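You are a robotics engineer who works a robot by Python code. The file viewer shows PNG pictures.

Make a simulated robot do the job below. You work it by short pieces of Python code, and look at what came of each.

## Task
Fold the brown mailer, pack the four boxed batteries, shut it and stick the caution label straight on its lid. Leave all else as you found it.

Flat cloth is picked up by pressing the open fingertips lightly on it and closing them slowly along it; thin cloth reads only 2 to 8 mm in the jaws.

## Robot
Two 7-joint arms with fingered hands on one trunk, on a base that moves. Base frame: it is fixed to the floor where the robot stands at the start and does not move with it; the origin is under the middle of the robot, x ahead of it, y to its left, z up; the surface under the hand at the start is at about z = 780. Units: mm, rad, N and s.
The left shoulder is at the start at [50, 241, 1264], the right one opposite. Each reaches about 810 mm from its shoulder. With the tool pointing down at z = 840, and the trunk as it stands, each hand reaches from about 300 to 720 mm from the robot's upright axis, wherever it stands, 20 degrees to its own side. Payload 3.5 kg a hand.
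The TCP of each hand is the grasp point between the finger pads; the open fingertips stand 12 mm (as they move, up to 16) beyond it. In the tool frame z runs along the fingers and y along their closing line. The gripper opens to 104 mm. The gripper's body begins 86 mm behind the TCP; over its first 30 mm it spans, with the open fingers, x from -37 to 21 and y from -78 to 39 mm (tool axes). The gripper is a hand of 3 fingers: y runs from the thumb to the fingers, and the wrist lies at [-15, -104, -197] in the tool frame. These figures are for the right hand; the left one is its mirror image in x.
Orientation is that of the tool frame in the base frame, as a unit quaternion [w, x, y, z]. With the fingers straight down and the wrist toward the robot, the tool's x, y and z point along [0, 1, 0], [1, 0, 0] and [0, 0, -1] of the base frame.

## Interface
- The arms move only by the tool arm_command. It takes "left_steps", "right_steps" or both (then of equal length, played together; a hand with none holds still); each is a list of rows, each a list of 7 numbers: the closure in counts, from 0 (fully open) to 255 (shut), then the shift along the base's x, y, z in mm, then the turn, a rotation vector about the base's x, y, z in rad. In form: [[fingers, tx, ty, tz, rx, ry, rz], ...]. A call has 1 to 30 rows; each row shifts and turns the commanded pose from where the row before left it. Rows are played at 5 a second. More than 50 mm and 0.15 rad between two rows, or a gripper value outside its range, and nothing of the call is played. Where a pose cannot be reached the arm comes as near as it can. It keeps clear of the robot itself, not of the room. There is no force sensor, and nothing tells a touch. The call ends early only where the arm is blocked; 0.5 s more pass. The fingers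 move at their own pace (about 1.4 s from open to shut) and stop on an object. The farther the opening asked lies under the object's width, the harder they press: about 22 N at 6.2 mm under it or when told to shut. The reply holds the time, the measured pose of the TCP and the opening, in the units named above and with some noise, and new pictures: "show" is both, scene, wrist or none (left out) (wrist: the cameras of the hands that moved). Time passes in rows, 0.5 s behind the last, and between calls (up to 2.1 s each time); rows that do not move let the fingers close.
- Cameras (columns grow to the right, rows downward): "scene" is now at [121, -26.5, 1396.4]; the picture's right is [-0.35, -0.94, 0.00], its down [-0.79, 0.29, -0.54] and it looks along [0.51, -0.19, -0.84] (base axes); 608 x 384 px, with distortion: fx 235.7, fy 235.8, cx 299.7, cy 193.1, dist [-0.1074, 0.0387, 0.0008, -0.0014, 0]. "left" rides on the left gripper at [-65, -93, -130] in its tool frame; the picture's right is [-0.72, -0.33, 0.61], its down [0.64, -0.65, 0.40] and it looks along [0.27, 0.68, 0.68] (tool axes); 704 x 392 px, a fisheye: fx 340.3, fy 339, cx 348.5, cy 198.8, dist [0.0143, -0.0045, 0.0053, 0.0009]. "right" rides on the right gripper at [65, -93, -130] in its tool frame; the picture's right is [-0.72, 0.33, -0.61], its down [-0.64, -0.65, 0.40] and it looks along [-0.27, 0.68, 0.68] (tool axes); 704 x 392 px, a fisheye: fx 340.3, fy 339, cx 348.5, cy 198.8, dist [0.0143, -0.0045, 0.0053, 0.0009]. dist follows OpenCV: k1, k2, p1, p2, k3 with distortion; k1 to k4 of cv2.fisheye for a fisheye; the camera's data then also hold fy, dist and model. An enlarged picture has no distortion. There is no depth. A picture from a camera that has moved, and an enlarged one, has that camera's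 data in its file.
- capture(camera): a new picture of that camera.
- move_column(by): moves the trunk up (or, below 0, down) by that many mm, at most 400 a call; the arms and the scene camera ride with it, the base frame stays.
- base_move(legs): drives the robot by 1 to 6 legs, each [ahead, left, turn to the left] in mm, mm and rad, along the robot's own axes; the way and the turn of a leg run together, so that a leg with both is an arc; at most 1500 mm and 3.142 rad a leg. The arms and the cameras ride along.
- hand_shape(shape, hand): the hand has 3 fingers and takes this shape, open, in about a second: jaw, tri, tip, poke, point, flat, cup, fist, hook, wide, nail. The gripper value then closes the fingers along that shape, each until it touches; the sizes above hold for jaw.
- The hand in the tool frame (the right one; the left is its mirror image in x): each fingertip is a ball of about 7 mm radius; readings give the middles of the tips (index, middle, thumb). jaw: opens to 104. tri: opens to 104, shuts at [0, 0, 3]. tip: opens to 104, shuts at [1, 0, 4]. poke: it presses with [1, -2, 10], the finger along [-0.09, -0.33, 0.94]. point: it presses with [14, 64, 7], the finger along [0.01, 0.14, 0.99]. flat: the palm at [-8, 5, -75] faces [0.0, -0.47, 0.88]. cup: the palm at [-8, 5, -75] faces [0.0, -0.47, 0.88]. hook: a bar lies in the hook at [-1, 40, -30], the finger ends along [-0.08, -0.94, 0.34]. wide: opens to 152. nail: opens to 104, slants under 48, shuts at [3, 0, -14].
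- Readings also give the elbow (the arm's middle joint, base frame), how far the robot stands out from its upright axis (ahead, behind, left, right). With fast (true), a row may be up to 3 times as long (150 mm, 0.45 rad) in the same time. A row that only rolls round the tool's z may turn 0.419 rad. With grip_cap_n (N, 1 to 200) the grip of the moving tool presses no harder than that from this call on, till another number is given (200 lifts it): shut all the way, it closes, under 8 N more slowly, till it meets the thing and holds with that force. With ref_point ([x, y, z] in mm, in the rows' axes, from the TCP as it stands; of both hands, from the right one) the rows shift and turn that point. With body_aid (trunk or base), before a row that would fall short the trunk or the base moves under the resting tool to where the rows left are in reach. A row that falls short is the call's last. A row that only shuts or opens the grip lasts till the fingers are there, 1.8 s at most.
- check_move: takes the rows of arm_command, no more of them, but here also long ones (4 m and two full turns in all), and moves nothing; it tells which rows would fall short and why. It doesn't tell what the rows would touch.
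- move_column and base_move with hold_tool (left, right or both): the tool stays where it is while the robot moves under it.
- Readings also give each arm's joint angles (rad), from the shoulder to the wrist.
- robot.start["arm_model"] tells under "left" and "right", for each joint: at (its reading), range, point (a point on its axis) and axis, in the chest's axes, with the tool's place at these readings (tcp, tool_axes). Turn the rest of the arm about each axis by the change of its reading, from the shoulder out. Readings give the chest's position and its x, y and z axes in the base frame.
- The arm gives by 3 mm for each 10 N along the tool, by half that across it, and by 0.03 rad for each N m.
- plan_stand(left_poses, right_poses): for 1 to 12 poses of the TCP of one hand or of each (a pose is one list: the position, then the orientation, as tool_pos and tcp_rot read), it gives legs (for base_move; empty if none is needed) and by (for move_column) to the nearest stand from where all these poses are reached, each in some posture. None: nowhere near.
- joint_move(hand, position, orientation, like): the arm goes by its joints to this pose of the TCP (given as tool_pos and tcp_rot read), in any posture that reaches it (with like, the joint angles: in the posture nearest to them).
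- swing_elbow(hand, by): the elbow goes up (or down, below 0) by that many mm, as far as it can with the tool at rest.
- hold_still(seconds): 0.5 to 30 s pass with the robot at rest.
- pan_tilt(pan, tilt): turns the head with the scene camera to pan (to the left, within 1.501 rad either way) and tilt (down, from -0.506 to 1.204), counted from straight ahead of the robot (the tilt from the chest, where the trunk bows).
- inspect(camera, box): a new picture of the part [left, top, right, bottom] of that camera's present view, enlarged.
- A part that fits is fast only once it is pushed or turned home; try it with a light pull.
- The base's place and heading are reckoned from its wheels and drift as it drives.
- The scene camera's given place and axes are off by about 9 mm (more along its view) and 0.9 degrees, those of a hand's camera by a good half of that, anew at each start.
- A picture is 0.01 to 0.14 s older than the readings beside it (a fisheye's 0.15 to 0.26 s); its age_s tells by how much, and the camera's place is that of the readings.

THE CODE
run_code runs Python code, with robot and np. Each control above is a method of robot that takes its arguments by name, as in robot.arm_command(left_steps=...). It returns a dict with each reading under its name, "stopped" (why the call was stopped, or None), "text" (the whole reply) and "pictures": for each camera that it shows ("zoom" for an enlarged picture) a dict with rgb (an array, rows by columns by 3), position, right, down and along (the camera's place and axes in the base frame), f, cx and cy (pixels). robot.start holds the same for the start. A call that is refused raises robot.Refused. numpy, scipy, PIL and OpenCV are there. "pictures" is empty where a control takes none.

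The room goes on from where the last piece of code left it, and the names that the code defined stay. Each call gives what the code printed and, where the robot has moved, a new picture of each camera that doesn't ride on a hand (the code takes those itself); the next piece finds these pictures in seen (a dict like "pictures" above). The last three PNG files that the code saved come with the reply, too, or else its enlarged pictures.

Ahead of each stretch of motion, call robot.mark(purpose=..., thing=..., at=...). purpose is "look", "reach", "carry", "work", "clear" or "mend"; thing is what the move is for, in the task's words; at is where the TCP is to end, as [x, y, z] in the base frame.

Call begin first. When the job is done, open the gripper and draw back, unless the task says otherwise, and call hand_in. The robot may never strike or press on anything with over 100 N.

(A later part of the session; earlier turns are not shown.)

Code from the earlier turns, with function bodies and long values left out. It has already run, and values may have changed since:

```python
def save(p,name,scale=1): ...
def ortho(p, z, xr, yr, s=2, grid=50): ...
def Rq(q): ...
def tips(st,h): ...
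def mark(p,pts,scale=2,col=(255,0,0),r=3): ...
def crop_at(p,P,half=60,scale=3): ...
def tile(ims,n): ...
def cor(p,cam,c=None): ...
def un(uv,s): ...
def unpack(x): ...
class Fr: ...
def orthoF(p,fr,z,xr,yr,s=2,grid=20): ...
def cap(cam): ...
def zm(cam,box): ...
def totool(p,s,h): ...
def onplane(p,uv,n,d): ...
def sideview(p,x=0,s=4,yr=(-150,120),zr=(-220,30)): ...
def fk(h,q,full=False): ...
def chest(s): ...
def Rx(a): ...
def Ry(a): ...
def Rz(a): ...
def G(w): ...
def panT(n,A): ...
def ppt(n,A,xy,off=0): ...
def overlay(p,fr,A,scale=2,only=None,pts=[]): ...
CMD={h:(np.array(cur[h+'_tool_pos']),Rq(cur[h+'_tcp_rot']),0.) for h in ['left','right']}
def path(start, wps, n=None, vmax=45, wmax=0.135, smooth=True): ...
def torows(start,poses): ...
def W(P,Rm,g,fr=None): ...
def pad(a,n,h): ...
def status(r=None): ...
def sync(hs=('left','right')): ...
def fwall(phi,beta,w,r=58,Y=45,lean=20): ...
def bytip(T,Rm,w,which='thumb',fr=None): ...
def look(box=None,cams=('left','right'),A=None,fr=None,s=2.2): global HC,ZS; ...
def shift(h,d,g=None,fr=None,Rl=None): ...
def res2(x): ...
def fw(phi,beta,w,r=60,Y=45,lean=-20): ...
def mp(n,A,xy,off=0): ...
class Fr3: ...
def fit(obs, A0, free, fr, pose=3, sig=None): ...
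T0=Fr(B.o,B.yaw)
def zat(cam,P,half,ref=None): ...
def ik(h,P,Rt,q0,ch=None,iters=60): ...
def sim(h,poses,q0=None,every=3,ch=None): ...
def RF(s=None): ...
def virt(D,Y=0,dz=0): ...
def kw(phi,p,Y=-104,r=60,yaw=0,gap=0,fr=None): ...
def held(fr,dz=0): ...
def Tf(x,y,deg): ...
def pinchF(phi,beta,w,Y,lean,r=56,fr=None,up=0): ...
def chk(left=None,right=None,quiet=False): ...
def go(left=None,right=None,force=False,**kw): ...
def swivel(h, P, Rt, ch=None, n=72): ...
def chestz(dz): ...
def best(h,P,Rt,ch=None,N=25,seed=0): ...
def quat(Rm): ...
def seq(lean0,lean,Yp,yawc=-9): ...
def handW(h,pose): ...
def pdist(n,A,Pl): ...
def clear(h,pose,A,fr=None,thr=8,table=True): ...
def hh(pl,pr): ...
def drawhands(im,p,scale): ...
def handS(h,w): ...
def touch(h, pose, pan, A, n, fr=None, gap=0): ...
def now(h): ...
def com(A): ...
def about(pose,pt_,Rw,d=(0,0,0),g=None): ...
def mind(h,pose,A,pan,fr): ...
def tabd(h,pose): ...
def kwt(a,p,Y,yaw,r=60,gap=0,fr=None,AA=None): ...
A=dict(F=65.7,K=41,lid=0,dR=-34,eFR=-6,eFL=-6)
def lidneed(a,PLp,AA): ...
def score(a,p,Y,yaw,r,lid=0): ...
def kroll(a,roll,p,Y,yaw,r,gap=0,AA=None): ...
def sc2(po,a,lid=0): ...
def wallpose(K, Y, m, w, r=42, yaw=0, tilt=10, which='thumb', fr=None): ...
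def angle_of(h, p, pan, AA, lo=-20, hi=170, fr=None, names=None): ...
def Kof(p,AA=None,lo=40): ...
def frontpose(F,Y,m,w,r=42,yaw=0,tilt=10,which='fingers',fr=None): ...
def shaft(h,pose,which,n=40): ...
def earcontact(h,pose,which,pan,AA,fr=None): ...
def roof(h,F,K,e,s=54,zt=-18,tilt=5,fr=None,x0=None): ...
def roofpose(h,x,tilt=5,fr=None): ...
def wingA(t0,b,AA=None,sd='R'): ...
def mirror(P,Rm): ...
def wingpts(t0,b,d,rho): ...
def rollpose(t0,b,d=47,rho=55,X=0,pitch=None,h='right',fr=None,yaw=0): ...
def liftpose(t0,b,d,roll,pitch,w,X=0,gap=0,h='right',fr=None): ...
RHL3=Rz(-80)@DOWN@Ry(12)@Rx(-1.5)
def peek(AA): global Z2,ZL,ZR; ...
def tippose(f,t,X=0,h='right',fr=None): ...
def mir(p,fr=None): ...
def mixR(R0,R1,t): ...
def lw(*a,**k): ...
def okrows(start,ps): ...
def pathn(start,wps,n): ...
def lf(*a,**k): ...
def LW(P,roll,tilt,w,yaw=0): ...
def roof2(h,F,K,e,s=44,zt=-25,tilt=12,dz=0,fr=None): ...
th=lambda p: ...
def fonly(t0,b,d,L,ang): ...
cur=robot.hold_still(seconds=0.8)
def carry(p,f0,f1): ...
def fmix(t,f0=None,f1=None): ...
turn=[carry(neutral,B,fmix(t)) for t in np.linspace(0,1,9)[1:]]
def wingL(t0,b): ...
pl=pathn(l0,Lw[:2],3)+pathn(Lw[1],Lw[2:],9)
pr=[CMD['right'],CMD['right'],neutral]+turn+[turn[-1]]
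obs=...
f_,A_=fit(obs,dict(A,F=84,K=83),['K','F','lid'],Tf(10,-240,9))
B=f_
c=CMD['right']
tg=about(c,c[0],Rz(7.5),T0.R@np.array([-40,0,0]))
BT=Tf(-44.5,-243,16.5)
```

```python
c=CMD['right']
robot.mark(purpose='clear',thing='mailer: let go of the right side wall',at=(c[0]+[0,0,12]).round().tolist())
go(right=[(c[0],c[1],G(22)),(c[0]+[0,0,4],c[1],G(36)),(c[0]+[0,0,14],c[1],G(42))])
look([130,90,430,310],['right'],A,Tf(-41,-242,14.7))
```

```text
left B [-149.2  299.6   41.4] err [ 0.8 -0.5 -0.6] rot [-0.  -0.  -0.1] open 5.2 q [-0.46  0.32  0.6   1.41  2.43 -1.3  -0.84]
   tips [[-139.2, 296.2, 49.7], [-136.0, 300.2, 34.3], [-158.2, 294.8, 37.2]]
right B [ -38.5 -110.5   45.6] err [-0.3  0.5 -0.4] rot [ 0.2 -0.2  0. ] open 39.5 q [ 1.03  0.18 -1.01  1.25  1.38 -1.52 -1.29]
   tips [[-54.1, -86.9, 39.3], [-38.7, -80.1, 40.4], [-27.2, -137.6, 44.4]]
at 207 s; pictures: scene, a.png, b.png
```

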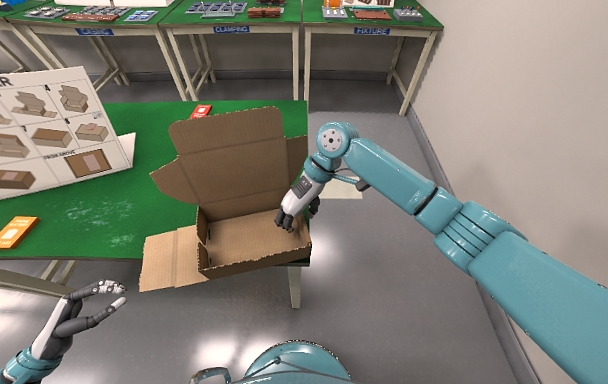

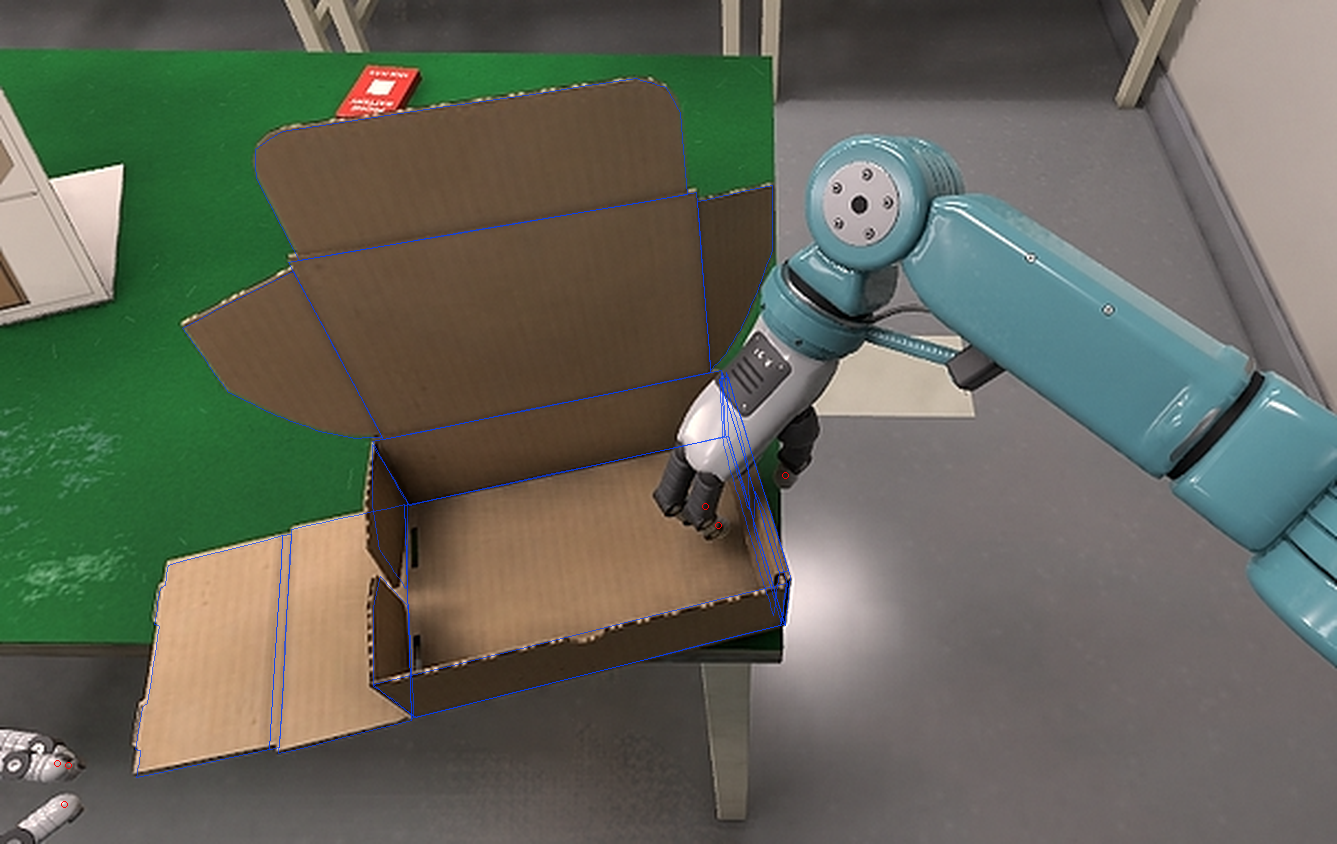

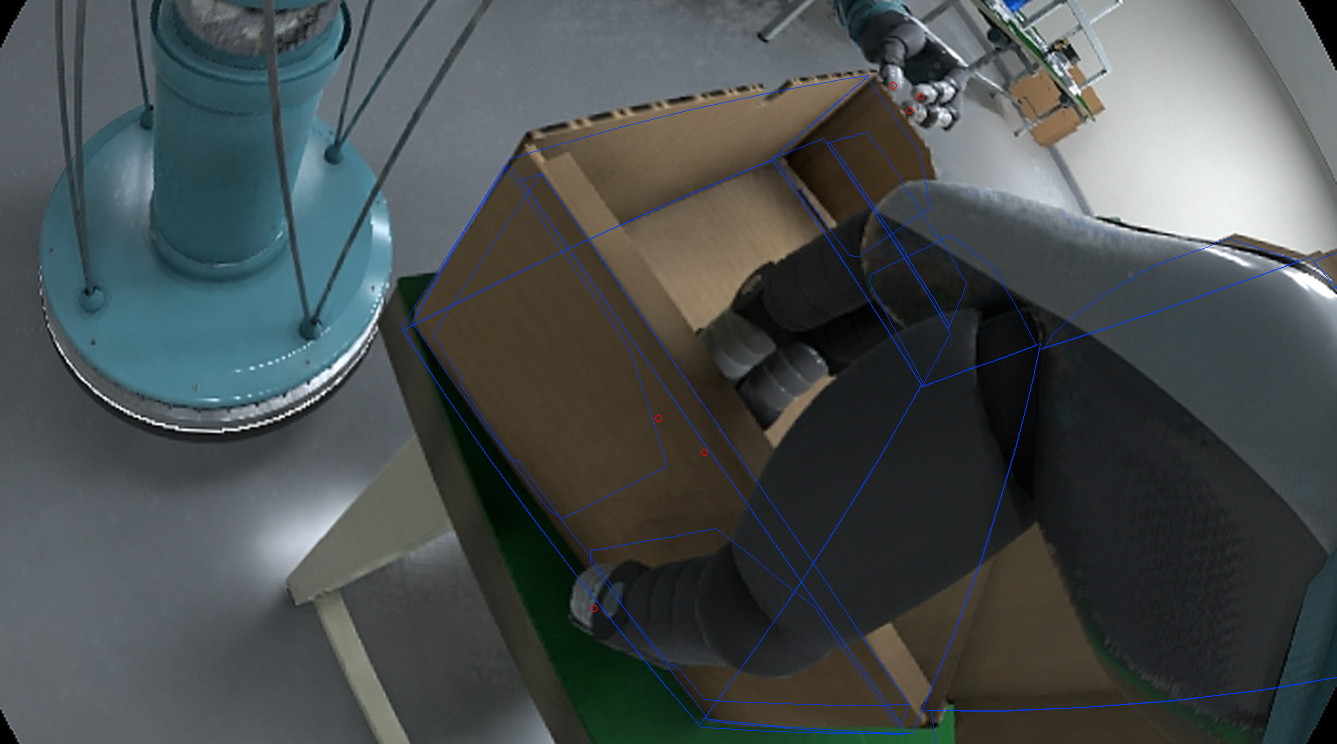

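```python
B=Tf(-41,-241,14.7)
Z2=zat('scene',B.w([0,-110,20]),14); save(overlay(Z2,B,A,2,only=[]),'a.png')
```

```text
at 207 s; pictures: a.png
```

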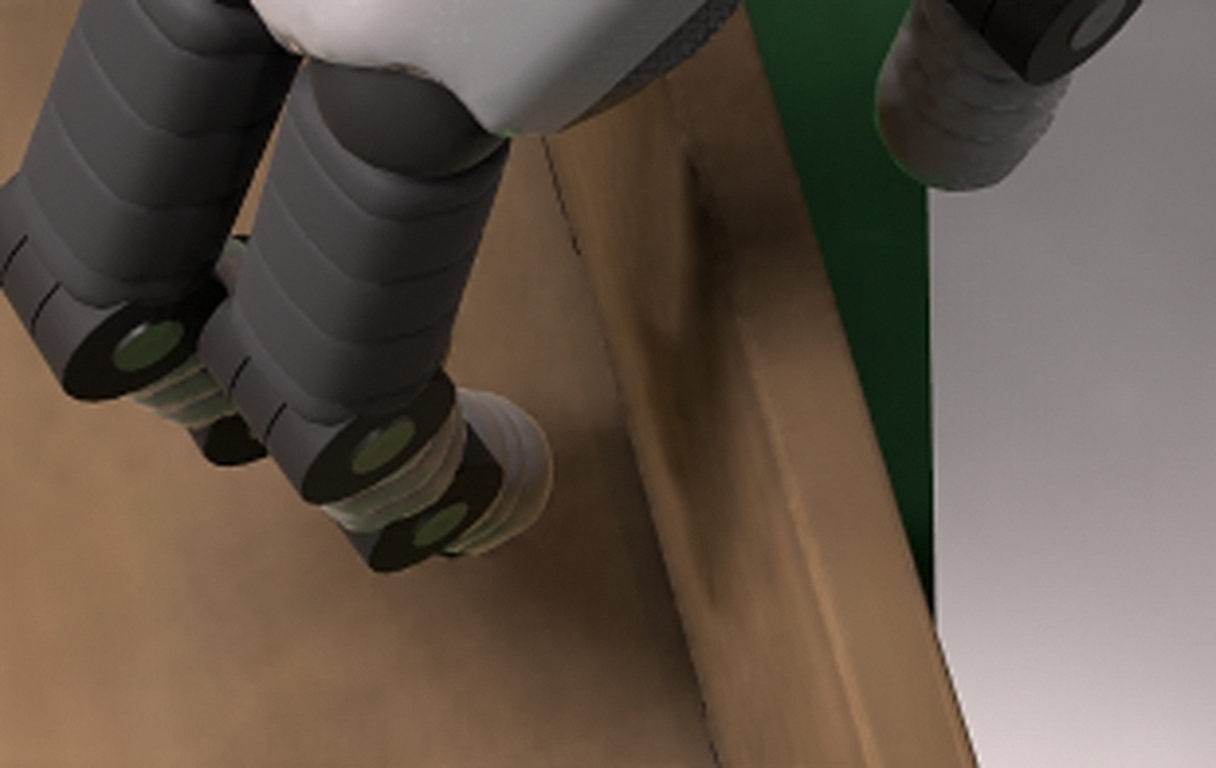

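```python
A.update(oL=0,tL=0,iL=0,eFL=88,eKL=88)
Bk=B
def liftposeL(*a,**k): return liftpose(*a,h='left',fr=Bk,**k)
LWP=[];cf=[]
for t0,b,d,roll,pitch,w,X in [(-1,0,58,108,8,6,-52),(15,6,61,122,10,8,-42),(35,12,63,145,16,14,-28),(58,16,64,170,26,35,-12),(78,19,64,180,32,58,-4)]:
    LWP.append(liftposeL(t0,b,d,roll,pitch,w,X=X)); cf.append((t0,b))
for t0,b,d,rho in [(89.5,40,62,64),(89.5,65,60,56),(89.5,90,58,50),(89.5,115,56,44),(89.5,135,55,38),(89.5,155,54,32),(89.5,172,53,28),(90,180,53,27)]:
    LWP.append(rollpose(t0,b,d,rho,h='left',fr=B)[0]); cf.append((t0,b))
RP3=mir(W((-2,45,6.8),RHL3,G(78))); pp=(RP3[0]+[0,0,6.5],RP3[1],RP3[2]); Rp=B.R.T@RP3[1]
for p,c_ in zip(LWP[:8],cf): print(c_,B.l(p[0]).round(0),round(p[2]),clear('left',p,dict(wingL(*c_),eFL=91,eKL=91),thr=14),round(swivel('left',p[0],p[1])),hh(p,pp)[0],round(mind('right',pp,wingL(*c_),'iL',B)))
print(clear('right',pp,A,thr=20))
underL=liftposeL(-1,0,58,108,8,6,X=-52,gap=9); RuL=B.R.T@underL[1]; puL=B.l(underL[0]); print(puL,B.l(CMD['left'][0]))
pl=pathn(CMD['left'],[W((puL[0]-14,326,-6),RuL,G(6)),W((puL[0]-4,308,puL[2]+1),RuL,G(6)),underL],6)
for p in pl: print(B.l(p[0]).round(0),clear('left',p,A,thr=14))
r0=CMD['right']; R0=B.R.T@r0[1]
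pr=pathn(r0,[W((0,-115,92),mixR(R0,Rp,0.1),G(46)),W((0,-92,106),mixR(R0,Rp,0.4),G(56)),W((-1,-52,88),mixR(R0,Rp,0.9),G(70)),W((-2,-45,50),Rp,G(78)),W((-2,-45,22),Rp,G(78))],7)+[W((-2,-45,12),Rp,G(78)),RP3]
for p in pr: print(B.l(p[0]).round(0),clear('right',p,A,thr=8))
sim('left',pl+LWP);chk(pl+[pl[-1]]*(len(pr)-len(pl))+LWP,pr)
```

```text
(-1, 0) [-62. 267. -31.] 240 ['iL-:idx1 0'] 545 255 197
(15, 6) [-52. 271.  24.] 235 ['iL-:idx1 0'] 522 253 193
(35, 12) [-38. 249.  79.] 221 ['iL-:idx0 0'] 495 231 180
(58, 16) [-18. 205. 113.] 169 ['iL-:idx0 -0'] 469 192 156
(78, 19) [ -6. 160. 120.] 113 ['iL-:mid0 0'] 451 148 131
(89.5, 40) [ -1. 112. 104.] 82 ['eFL-:thb0 8', 'eKL-:thb0 10', 'oL-:thb0 2', 'tL-:thb0 8', 'iL-:mid0 1'] 452 97 91
(89.5, 65) [ -1. 102.  91.] 78 ['eFL-:thb0 7', 'eKL-:thb0 9', 'oL-:thb0 1', 'tL-:thb0 12', 'iL-:mid0 0'] 420 72 61
(89.5, 90) [-1. 97. 76.] 91 ['eFL-:thb0 7', 'eKL-:thb0 8', 'oL-:thb0 1', 'tL-:thb1 11', 'iL-:mid0 0'] 396 55 41
['base+:thb0 -0', 'eFR+:thb1 18', 'tR+:thb2 18', 'iR-:thb1 15', 'TABLE:thb0 2']
[-62.1286 267.1837 -40.9248] [-81.0241 300.1302  42.    ]
[-80. 317.  24.] []
[-78. 325.   5.] []
[-74. 324. -16.] []
[-67. 312. -38.] []
[-64. 294. -41.] []
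[-62. 267. -41.] ['iL-:idx2 12']
[  -0. -116.   86.] []
[   0. -106.  102.] []
[ -0. -87. 106.] []
[ -0. -69. 101.] []
[ -1. -54.  90.] []
[ -2. -45.  59.] []
[ -2. -45.  22.] []
[ -2. -45.  12.] ['base+:thb0 -2', 'TABLE:thb0 1']
[ -2. -45.   7.] ['base+:thb0 -7', 'TABLE:thb0 -5']
0 [-0.39  0.4   0.57  1.21  2.44 -1.43 -0.88] err 0.000 reach 509
3 [-0.04  0.5   0.4   0.61  2.34 -1.69 -1.1 ] err 0.001 reach 571
6 [-0.16  0.4   0.41  0.93  2.34 -1.51 -1.02] err 0.000 reach 545
9 [-0.03  0.46  0.44  1.47  2.23 -1.65 -1.45] err 0.000 reach 469
12 [ 0.08  0.45  0.17  1.73  1.85 -1.42 -1.38] err 0.001 reach 420
15 [ 0.21  0.62 -0.14  1.95  1.32 -1.38 -0.94] err 0.000 reach 374
18 [ 0.29  0.65 -0.26  1.97  1.13 -1.47 -0.8 ] err 0.000 reach 369
22 rows: ['every row is in reach']
at 207 s; pictures: scene
```

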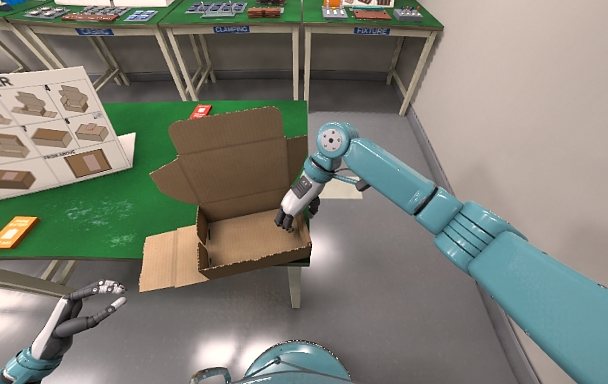

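```python
pl=pathn(CMD['left'],[W((puL[0]-14,316,-4),RuL,G(6)),W((puL[0]-4,300,puL[2]+5),RuL,G(6)),(underL[0]+[0,0,3],underL[1],underL[2])],7)
print([clear('left',p,A,thr=8) for p in pl])
robot.mark(purpose='reach',thing='mailer: underside of the left side wall (right hand holds the floor)',at=pl[-1][0].round().tolist())
go(left=pl,right=pr)
pb=pathn(CMD['left'],LWP[:8],16)
robot.mark(purpose='work',thing='mailer: raise the left side wall and roll it over the ears',at=LWP[-1][0].round().tolist())
go(left=pb)
look([130,90,430,310],['left','right'],dict(wingL(90,90),eFL=90,eKL=90),B)
```

```text
[[], [], [], [], [], [], []]
left B [-60.7 267.4 -38.6] err [ 1.5  0.2 -0.7] rot [-0.   0.2  0. ] open 5.2 q [-0.11  0.4   0.42  0.84  2.3  -1.55 -1.04]
   tips [[-51.8, 261.6, -30.3], [-47.7, 264.7, -45.7], [-70.6, 265.0, -42.8]]
right B [ -2.8 -41.8  13.5] err [-0.8  3.2  6.7] rot [-0.3  0.   0.2] open 78.1 q [ 0.81  0.22 -1.07  1.58  0.93 -1.08 -0.72]
   tips [[0.3, 4.5, 8.8], [16.0, 2.0, 13.0], [-9.0, -91.4, 9.7]]
left B [-1.6 98.5 75.7] err [-0.1  1.3 -0.2] rot [ 0.   0.1 -0.1] open 69.0 q [ 0.11  0.53  0.06  1.83  1.64 -1.36 -1.22]
   tips [[-7.0, 61.4, 92.8], [10.0, 58.9, 95.8], [-1.0, 132.5, 51.4]]
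right B [ -2.5 -42.4  15.4] err [-0.5  2.6  8.6] rot [-0.2 -0.4  0.1] open 66.4 q [ 0.8   0.22 -1.07  1.58  0.93 -1.07 -0.72]
   tips [[-0.1, -4.3, 11.5], [15.7, -0.8, 14.8], [-5.1, -80.2, 12.6]]
at 213 s; pictures: scene, a.png, b.png, c.png
```

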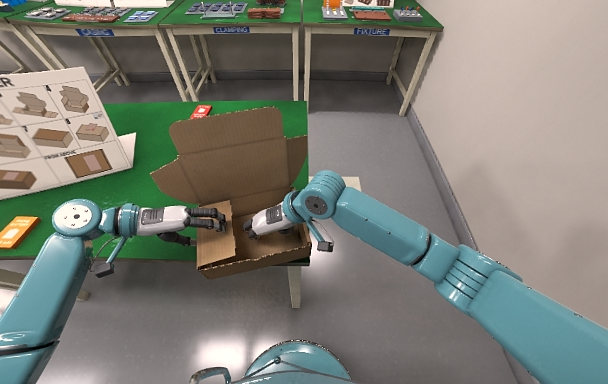

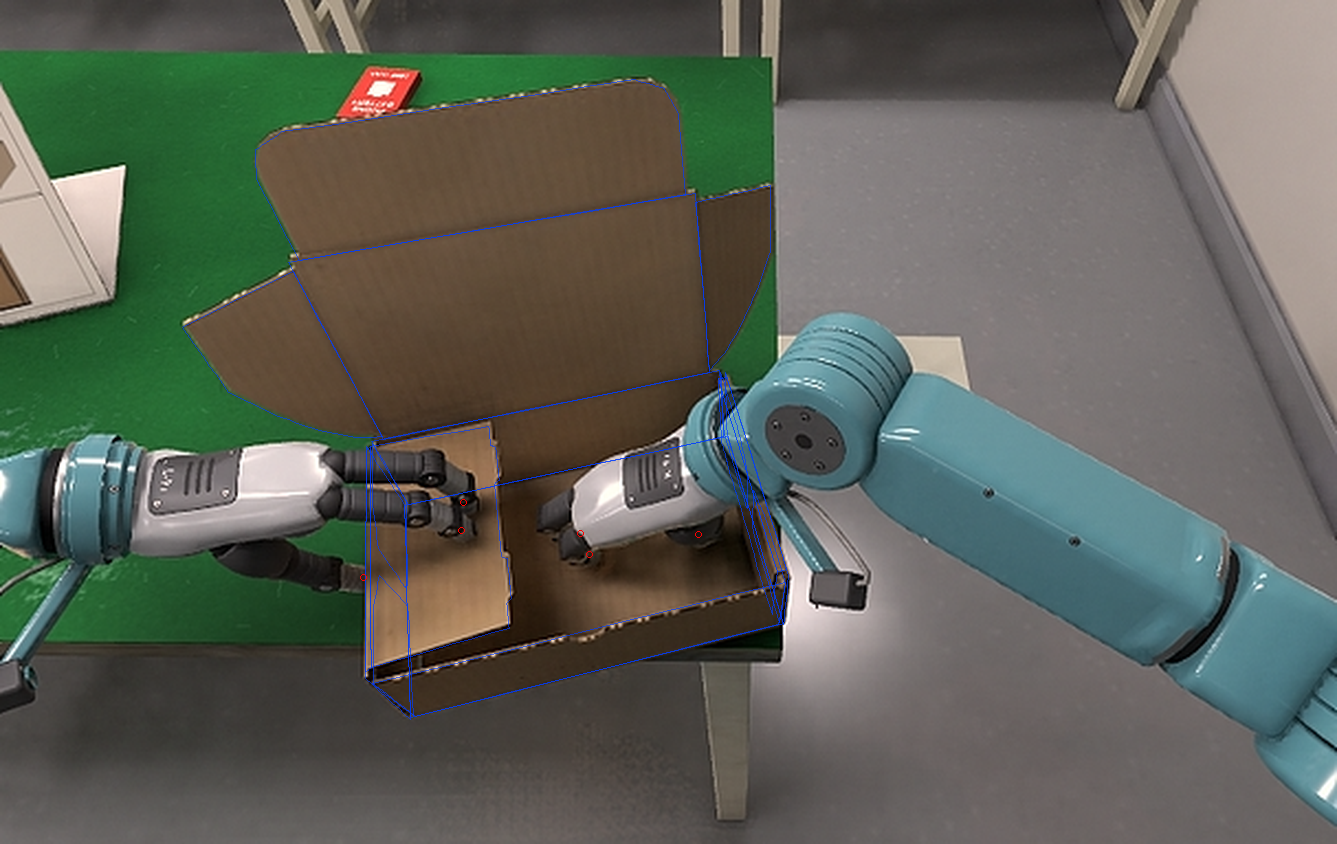

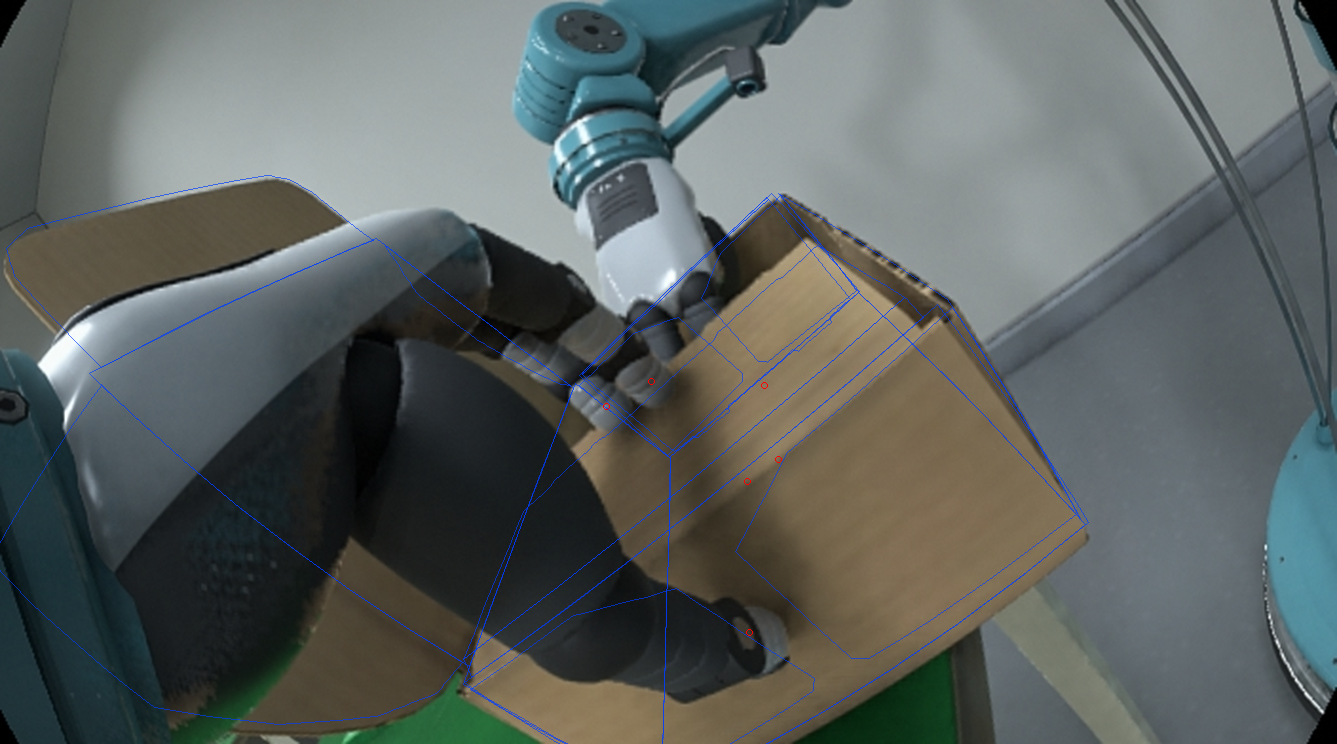

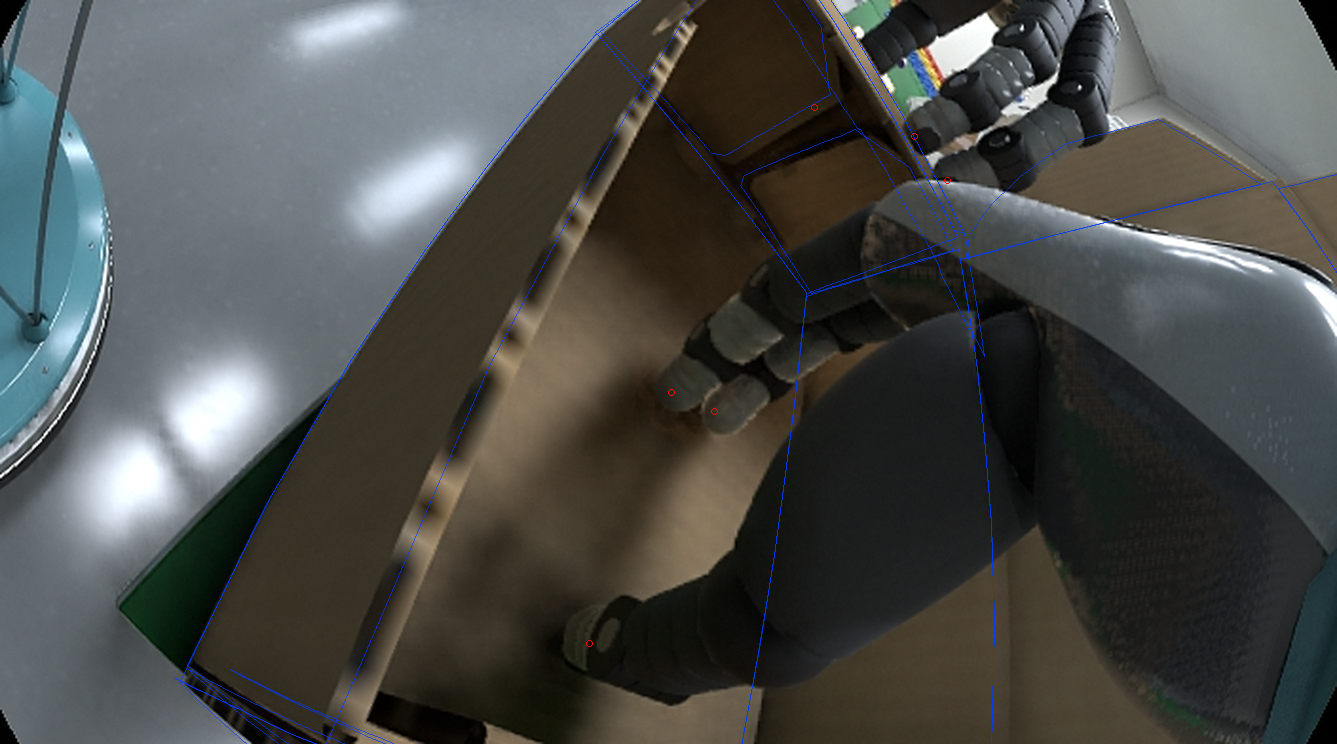

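```python
B=Tf(-41,-240.5,14.7)
W3=[rollpose(t0,b,d,rho,h='left')[0] for t0,b,d,rho in [(89.5,115,57,44),(89.5,135,56,37),(89.5,155,56,30),(89.5,172,55,26),(90,180,54,26)]]
pc=pathn(CMD['left'],W3,11); e=pc[-1]
go(left=pc+[(e[0],e[1],255),(e[0]+[0,0,1.5],e[1],255),(e[0]+[0,0,3],e[1],255)])
print(cur['left_fingertips'])
ZR=zm('right',[300,0,520,200]); save(overlay(ZR,B,A,1.6,only=[]),'b.png')
Z2=zat('scene',B.w([0,90,30]),40); save(overlay(Z2,B,A,2,only=[]),'a.png')
```

```text
left B [ -0.2 114.5  32.8] err [ 1.3 -3.5 -1.1] rot [-0.   0.   0.2] open 28.9 q [ 0.3   0.64 -0.26  1.96  1.12 -1.48 -0.81]
   tips [[-6.2, 90.8, 28.6], [10.7, 92.1, 26.6], [-1.5, 125.9, 33.1]]
right B [ -3.7 -40.8  15.9] err [-1.5  4.6  9.1] rot [-0.2 -0.4  0.1] open 73.6 q [ 0.8   0.21 -1.08  1.58  0.92 -1.07 -0.72]
   tips [[-0.9, 4.5, 11.4], [15.1, 1.7, 14.4], [-6.3, -80.7, 12.6]]
[[-6.1, 23.9, 2.7], [10.8, 22.8, 4.7], [-1.3, -11.4, 0.4]]
at 218 s; pictures: scene, b.png, a.png
```

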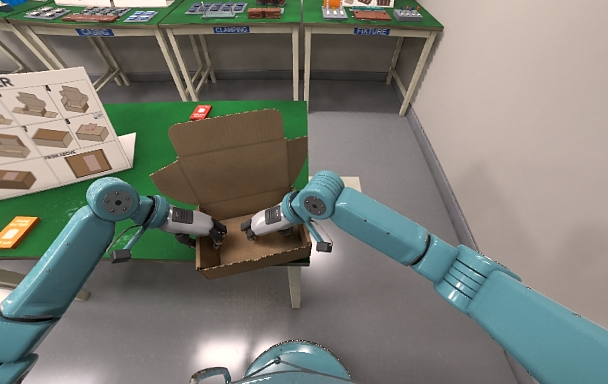

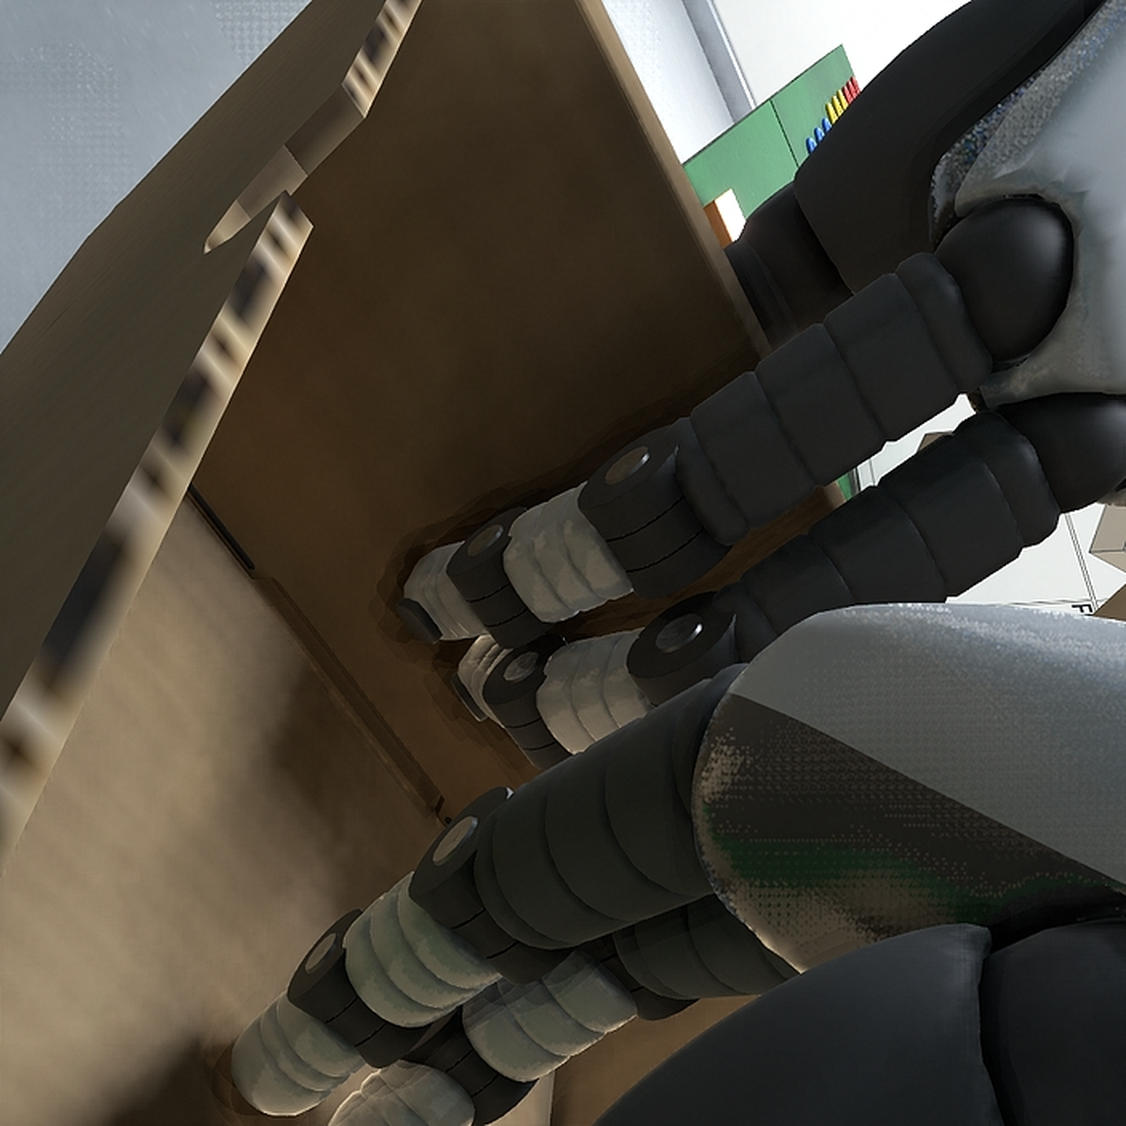

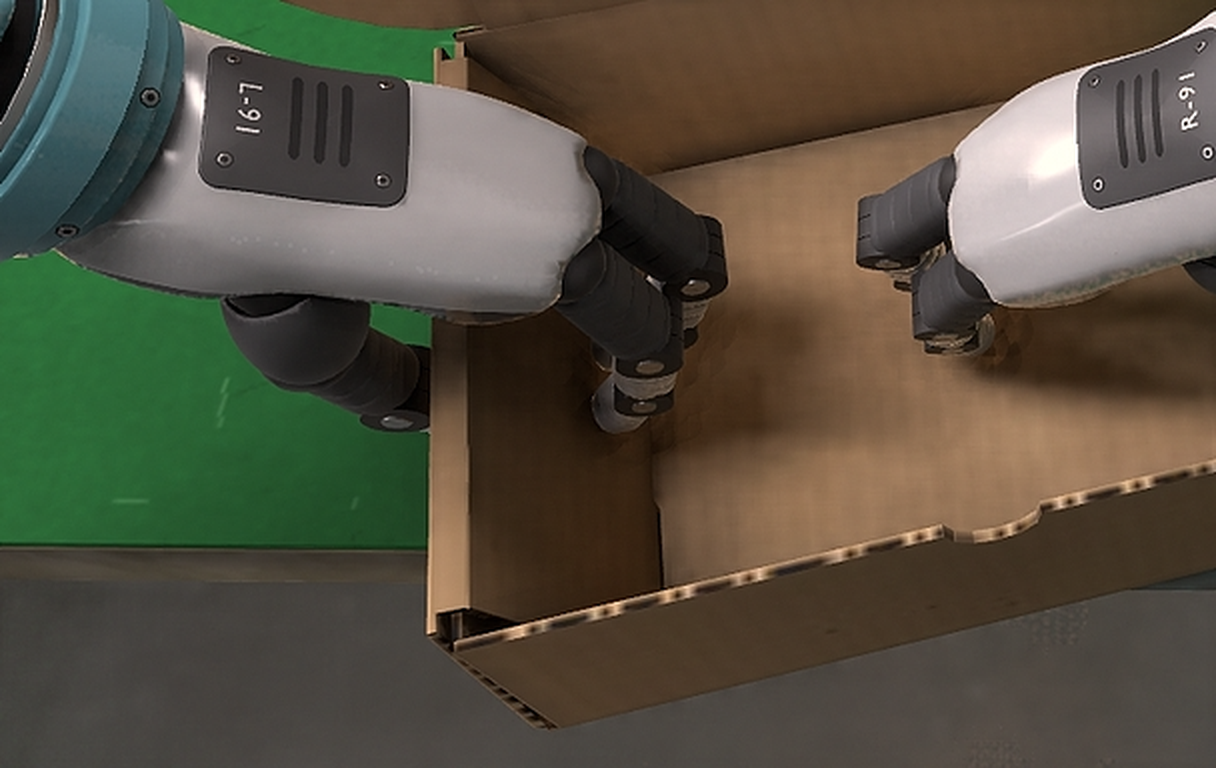

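```python
c=CMD['left']
go(left=[(c[0]+[0,0,z],c[1],255) for z in (1.5,3,4.5,4.5)])
print(cur['left_fingertips'])
Z2=zat('scene',B.w([0,90,30]),40); save(overlay(Z2,B,A,2,only=[]),'a.png')
```

```text
left B [ -0.5 118.5  37.3] err [ 1.   0.5 -1.1] rot [ 0.2 -0.1  0.2] open 13.3 q [ 0.3   0.64 -0.26  1.97  1.13 -1.49 -0.8 ]
   tips [[-6.8, 106.6, 34.0], [10.6, 106.7, 34.8], [-2.0, 125.1, 37.4]]
right B [ -2.9 -41.   15.3] err [-0.7  4.5  8.5] rot [ 0.1 -0.6  0.2] open 74.0 q [ 0.8   0.22 -1.07  1.58  0.93 -1.07 -0.72]
   tips [[-0.2, 4.4, 11.1], [15.8, 1.6, 14.1], [-5.9, -81.3, 11.3]]
[[-6.4, 12.1, 2.5], [11.0, 12.0, 1.7], [-1.5, -6.6, 0.3]]
at 219 s; pictures: scene, a.png
```

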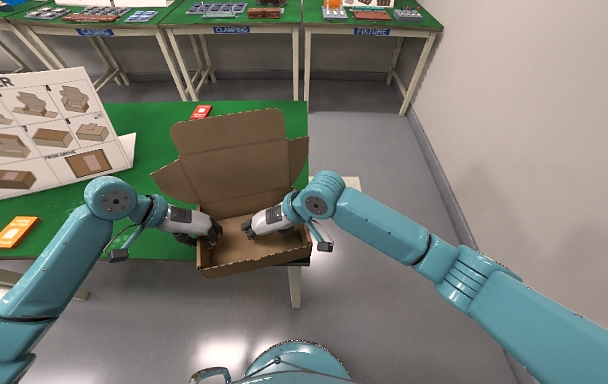

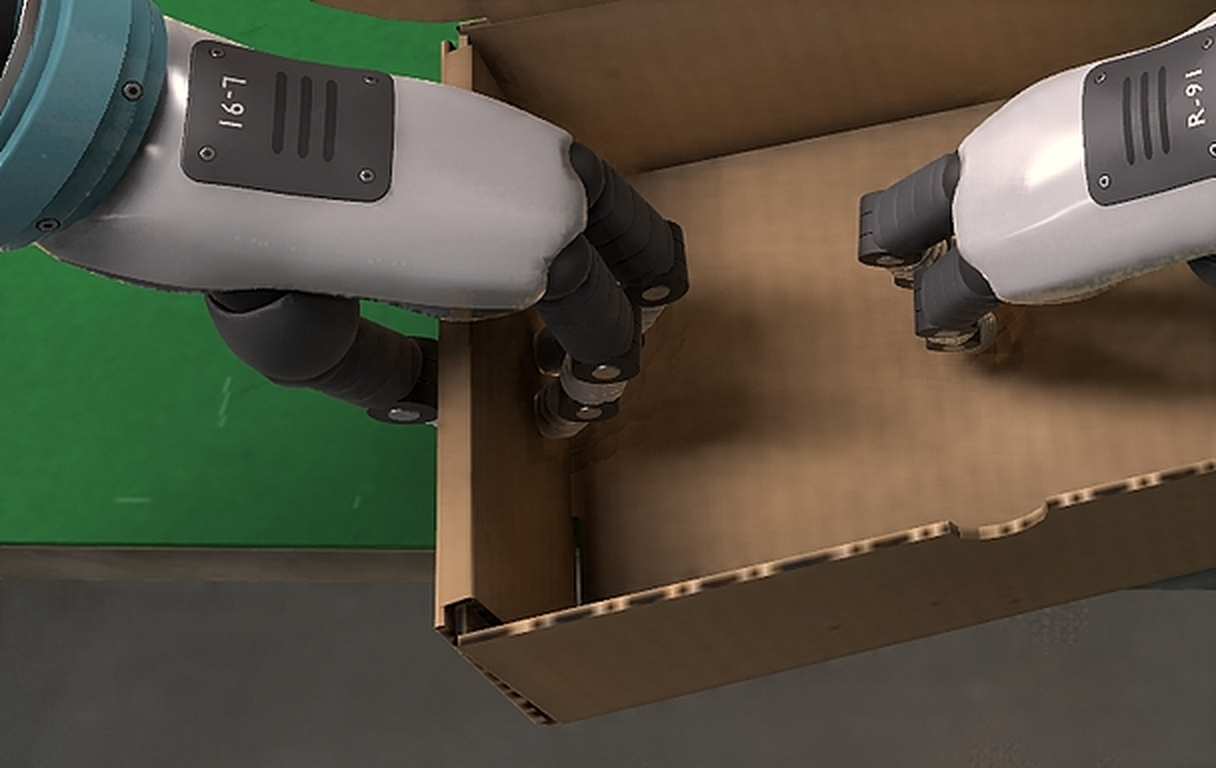

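```python
c=CMD['left']
go(left=[(c[0]-[0,0,z],c[1],255) for z in (3,6,9,12)])
print(cur['left_fingertips'])
ZR=zm('right',[320,0,480,150]); save(overlay(ZR,B,A,1.6,only=[]),'b.png')
Z2=zat('scene',B.w([0,90,30]),40); save(overlay(Z2,B,A,2,only=[]),'a.png')
```

```text
left B [ -0.5 117.8  33. ] err [ 1.  -0.2  6.6] rot [-0.2 -0.3  0. ] open 12.4 q [ 0.29  0.64 -0.26  1.96  1.12 -1.47 -0.82]
   tips [[-5.7, 106.3, 29.3], [12.0, 107.4, 30.0], [-1.3, 125.1, 32.5]]
right B [ -3.  -40.8  15.8] err [-0.8  4.7  9. ] rot [-0.3 -0.5  0.2] open 74.2 q [ 0.8   0.21 -1.07  1.58  0.92 -1.07 -0.72]
   tips [[-0.3, 4.6, 11.3], [15.7, 1.8, 14.3], [-5.7, -81.7, 12.4]]
[[-5.2, 11.7, 3.0], [12.5, 10.6, 2.4], [-0.8, -7.2, 0.9]]
at 220 s; pictures: scene, b.png, a.png
```

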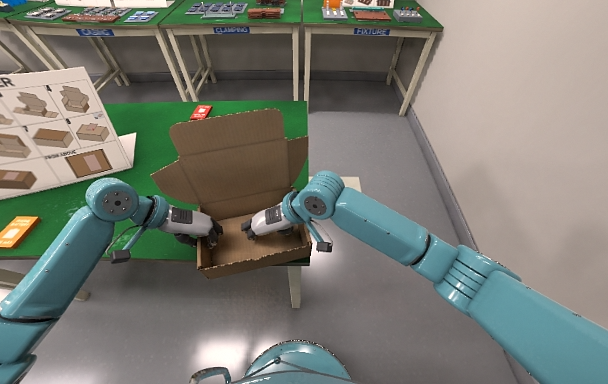

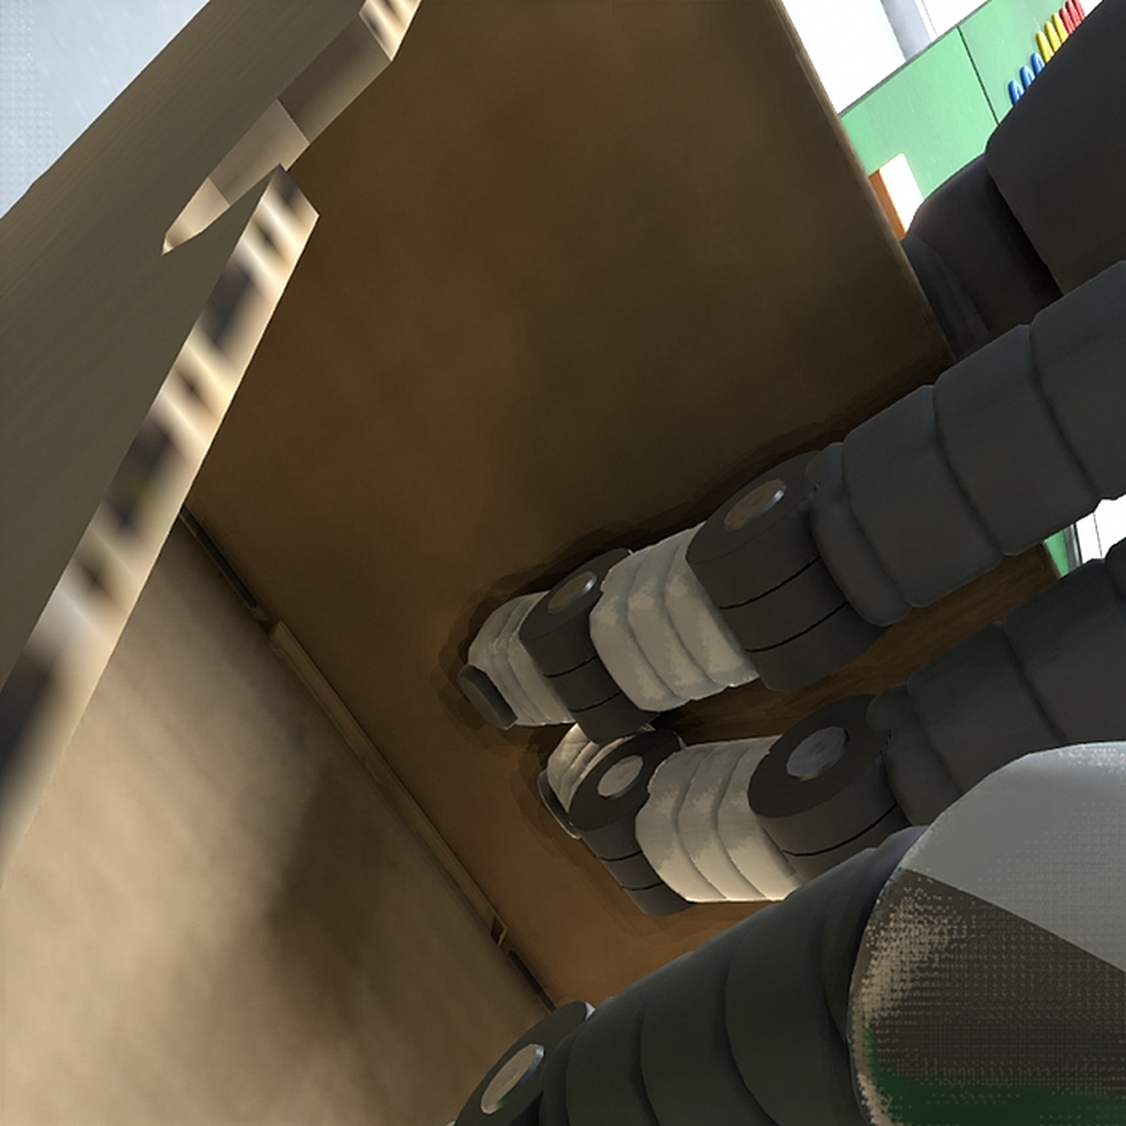

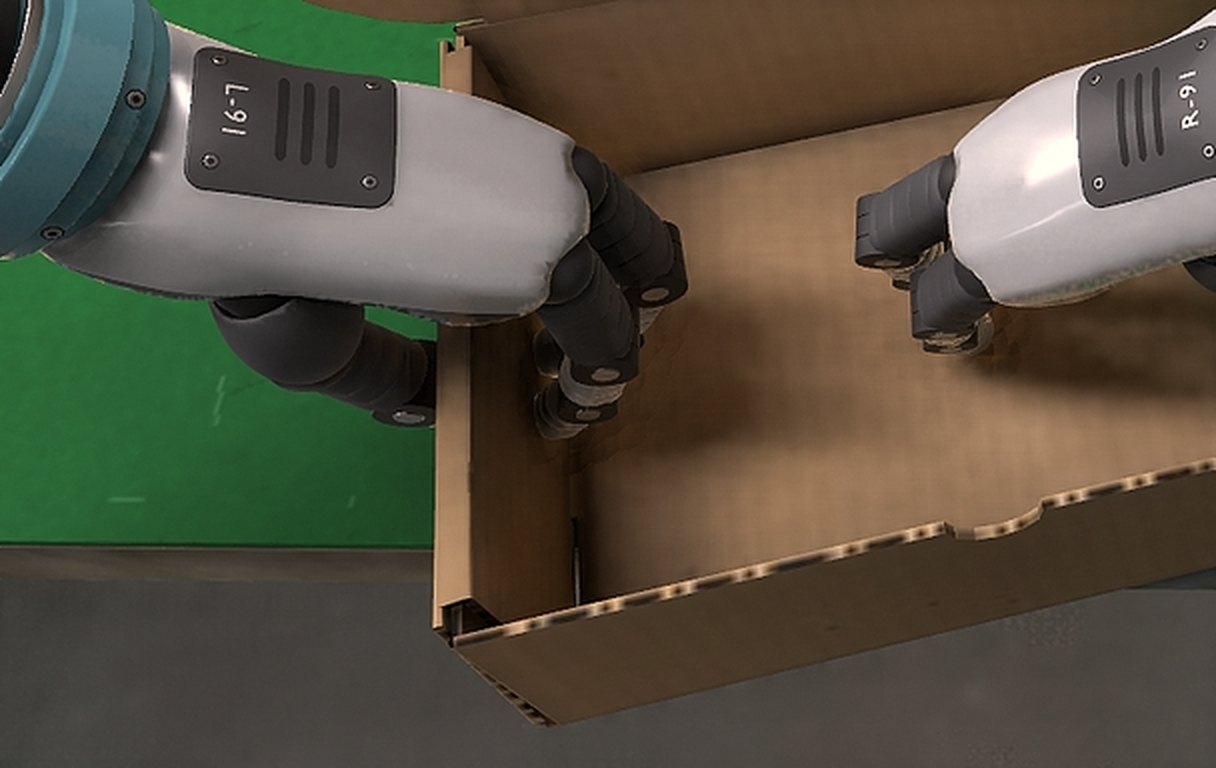

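```python
A.update(oL=90,tL=90,iL=90,eFL=90,eKL=90)
print(A)
status()
look([130,90,430,310],['left','right'],A,B)
```

```text
{'F': np.float64(87.24942086308259), 'K': np.float64(86.21251341975055), 'lid': np.float64(-2.432450367526066), 'dR': -34.6, 'eFR': 90, 'eFL': 90, 'eKR': 90, 'oR': 90, 'tR': 90, 'iR': 90, 'eKL': 90, 'oL': 90, 'tL': 90, 'iL': 90}
left B [ -0.5 117.8  33. ] err [ 1.  -0.2  6.6] rot [-0.2 -0.3  0. ] open 12.4 q [ 0.29  0.64 -0.26  1.96  1.12 -1.47 -0.82]
   tips [[-5.7, 106.3, 29.3], [12.0, 107.4, 30.0], [-1.3, 125.1, 32.5]]
right B [ -3.  -40.8  15.8] err [-0.8  4.7  9. ] rot [-0.3 -0.5  0.2] open 74.2 q [ 0.8   0.21 -1.07  1.58  0.92 -1.07 -0.72]
   tips [[-0.3, 4.6, 11.3], [15.7, 1.8, 14.3], [-5.7, -81.7, 12.4]]
at 220 s; pictures: a.png, b.png, c.png
```

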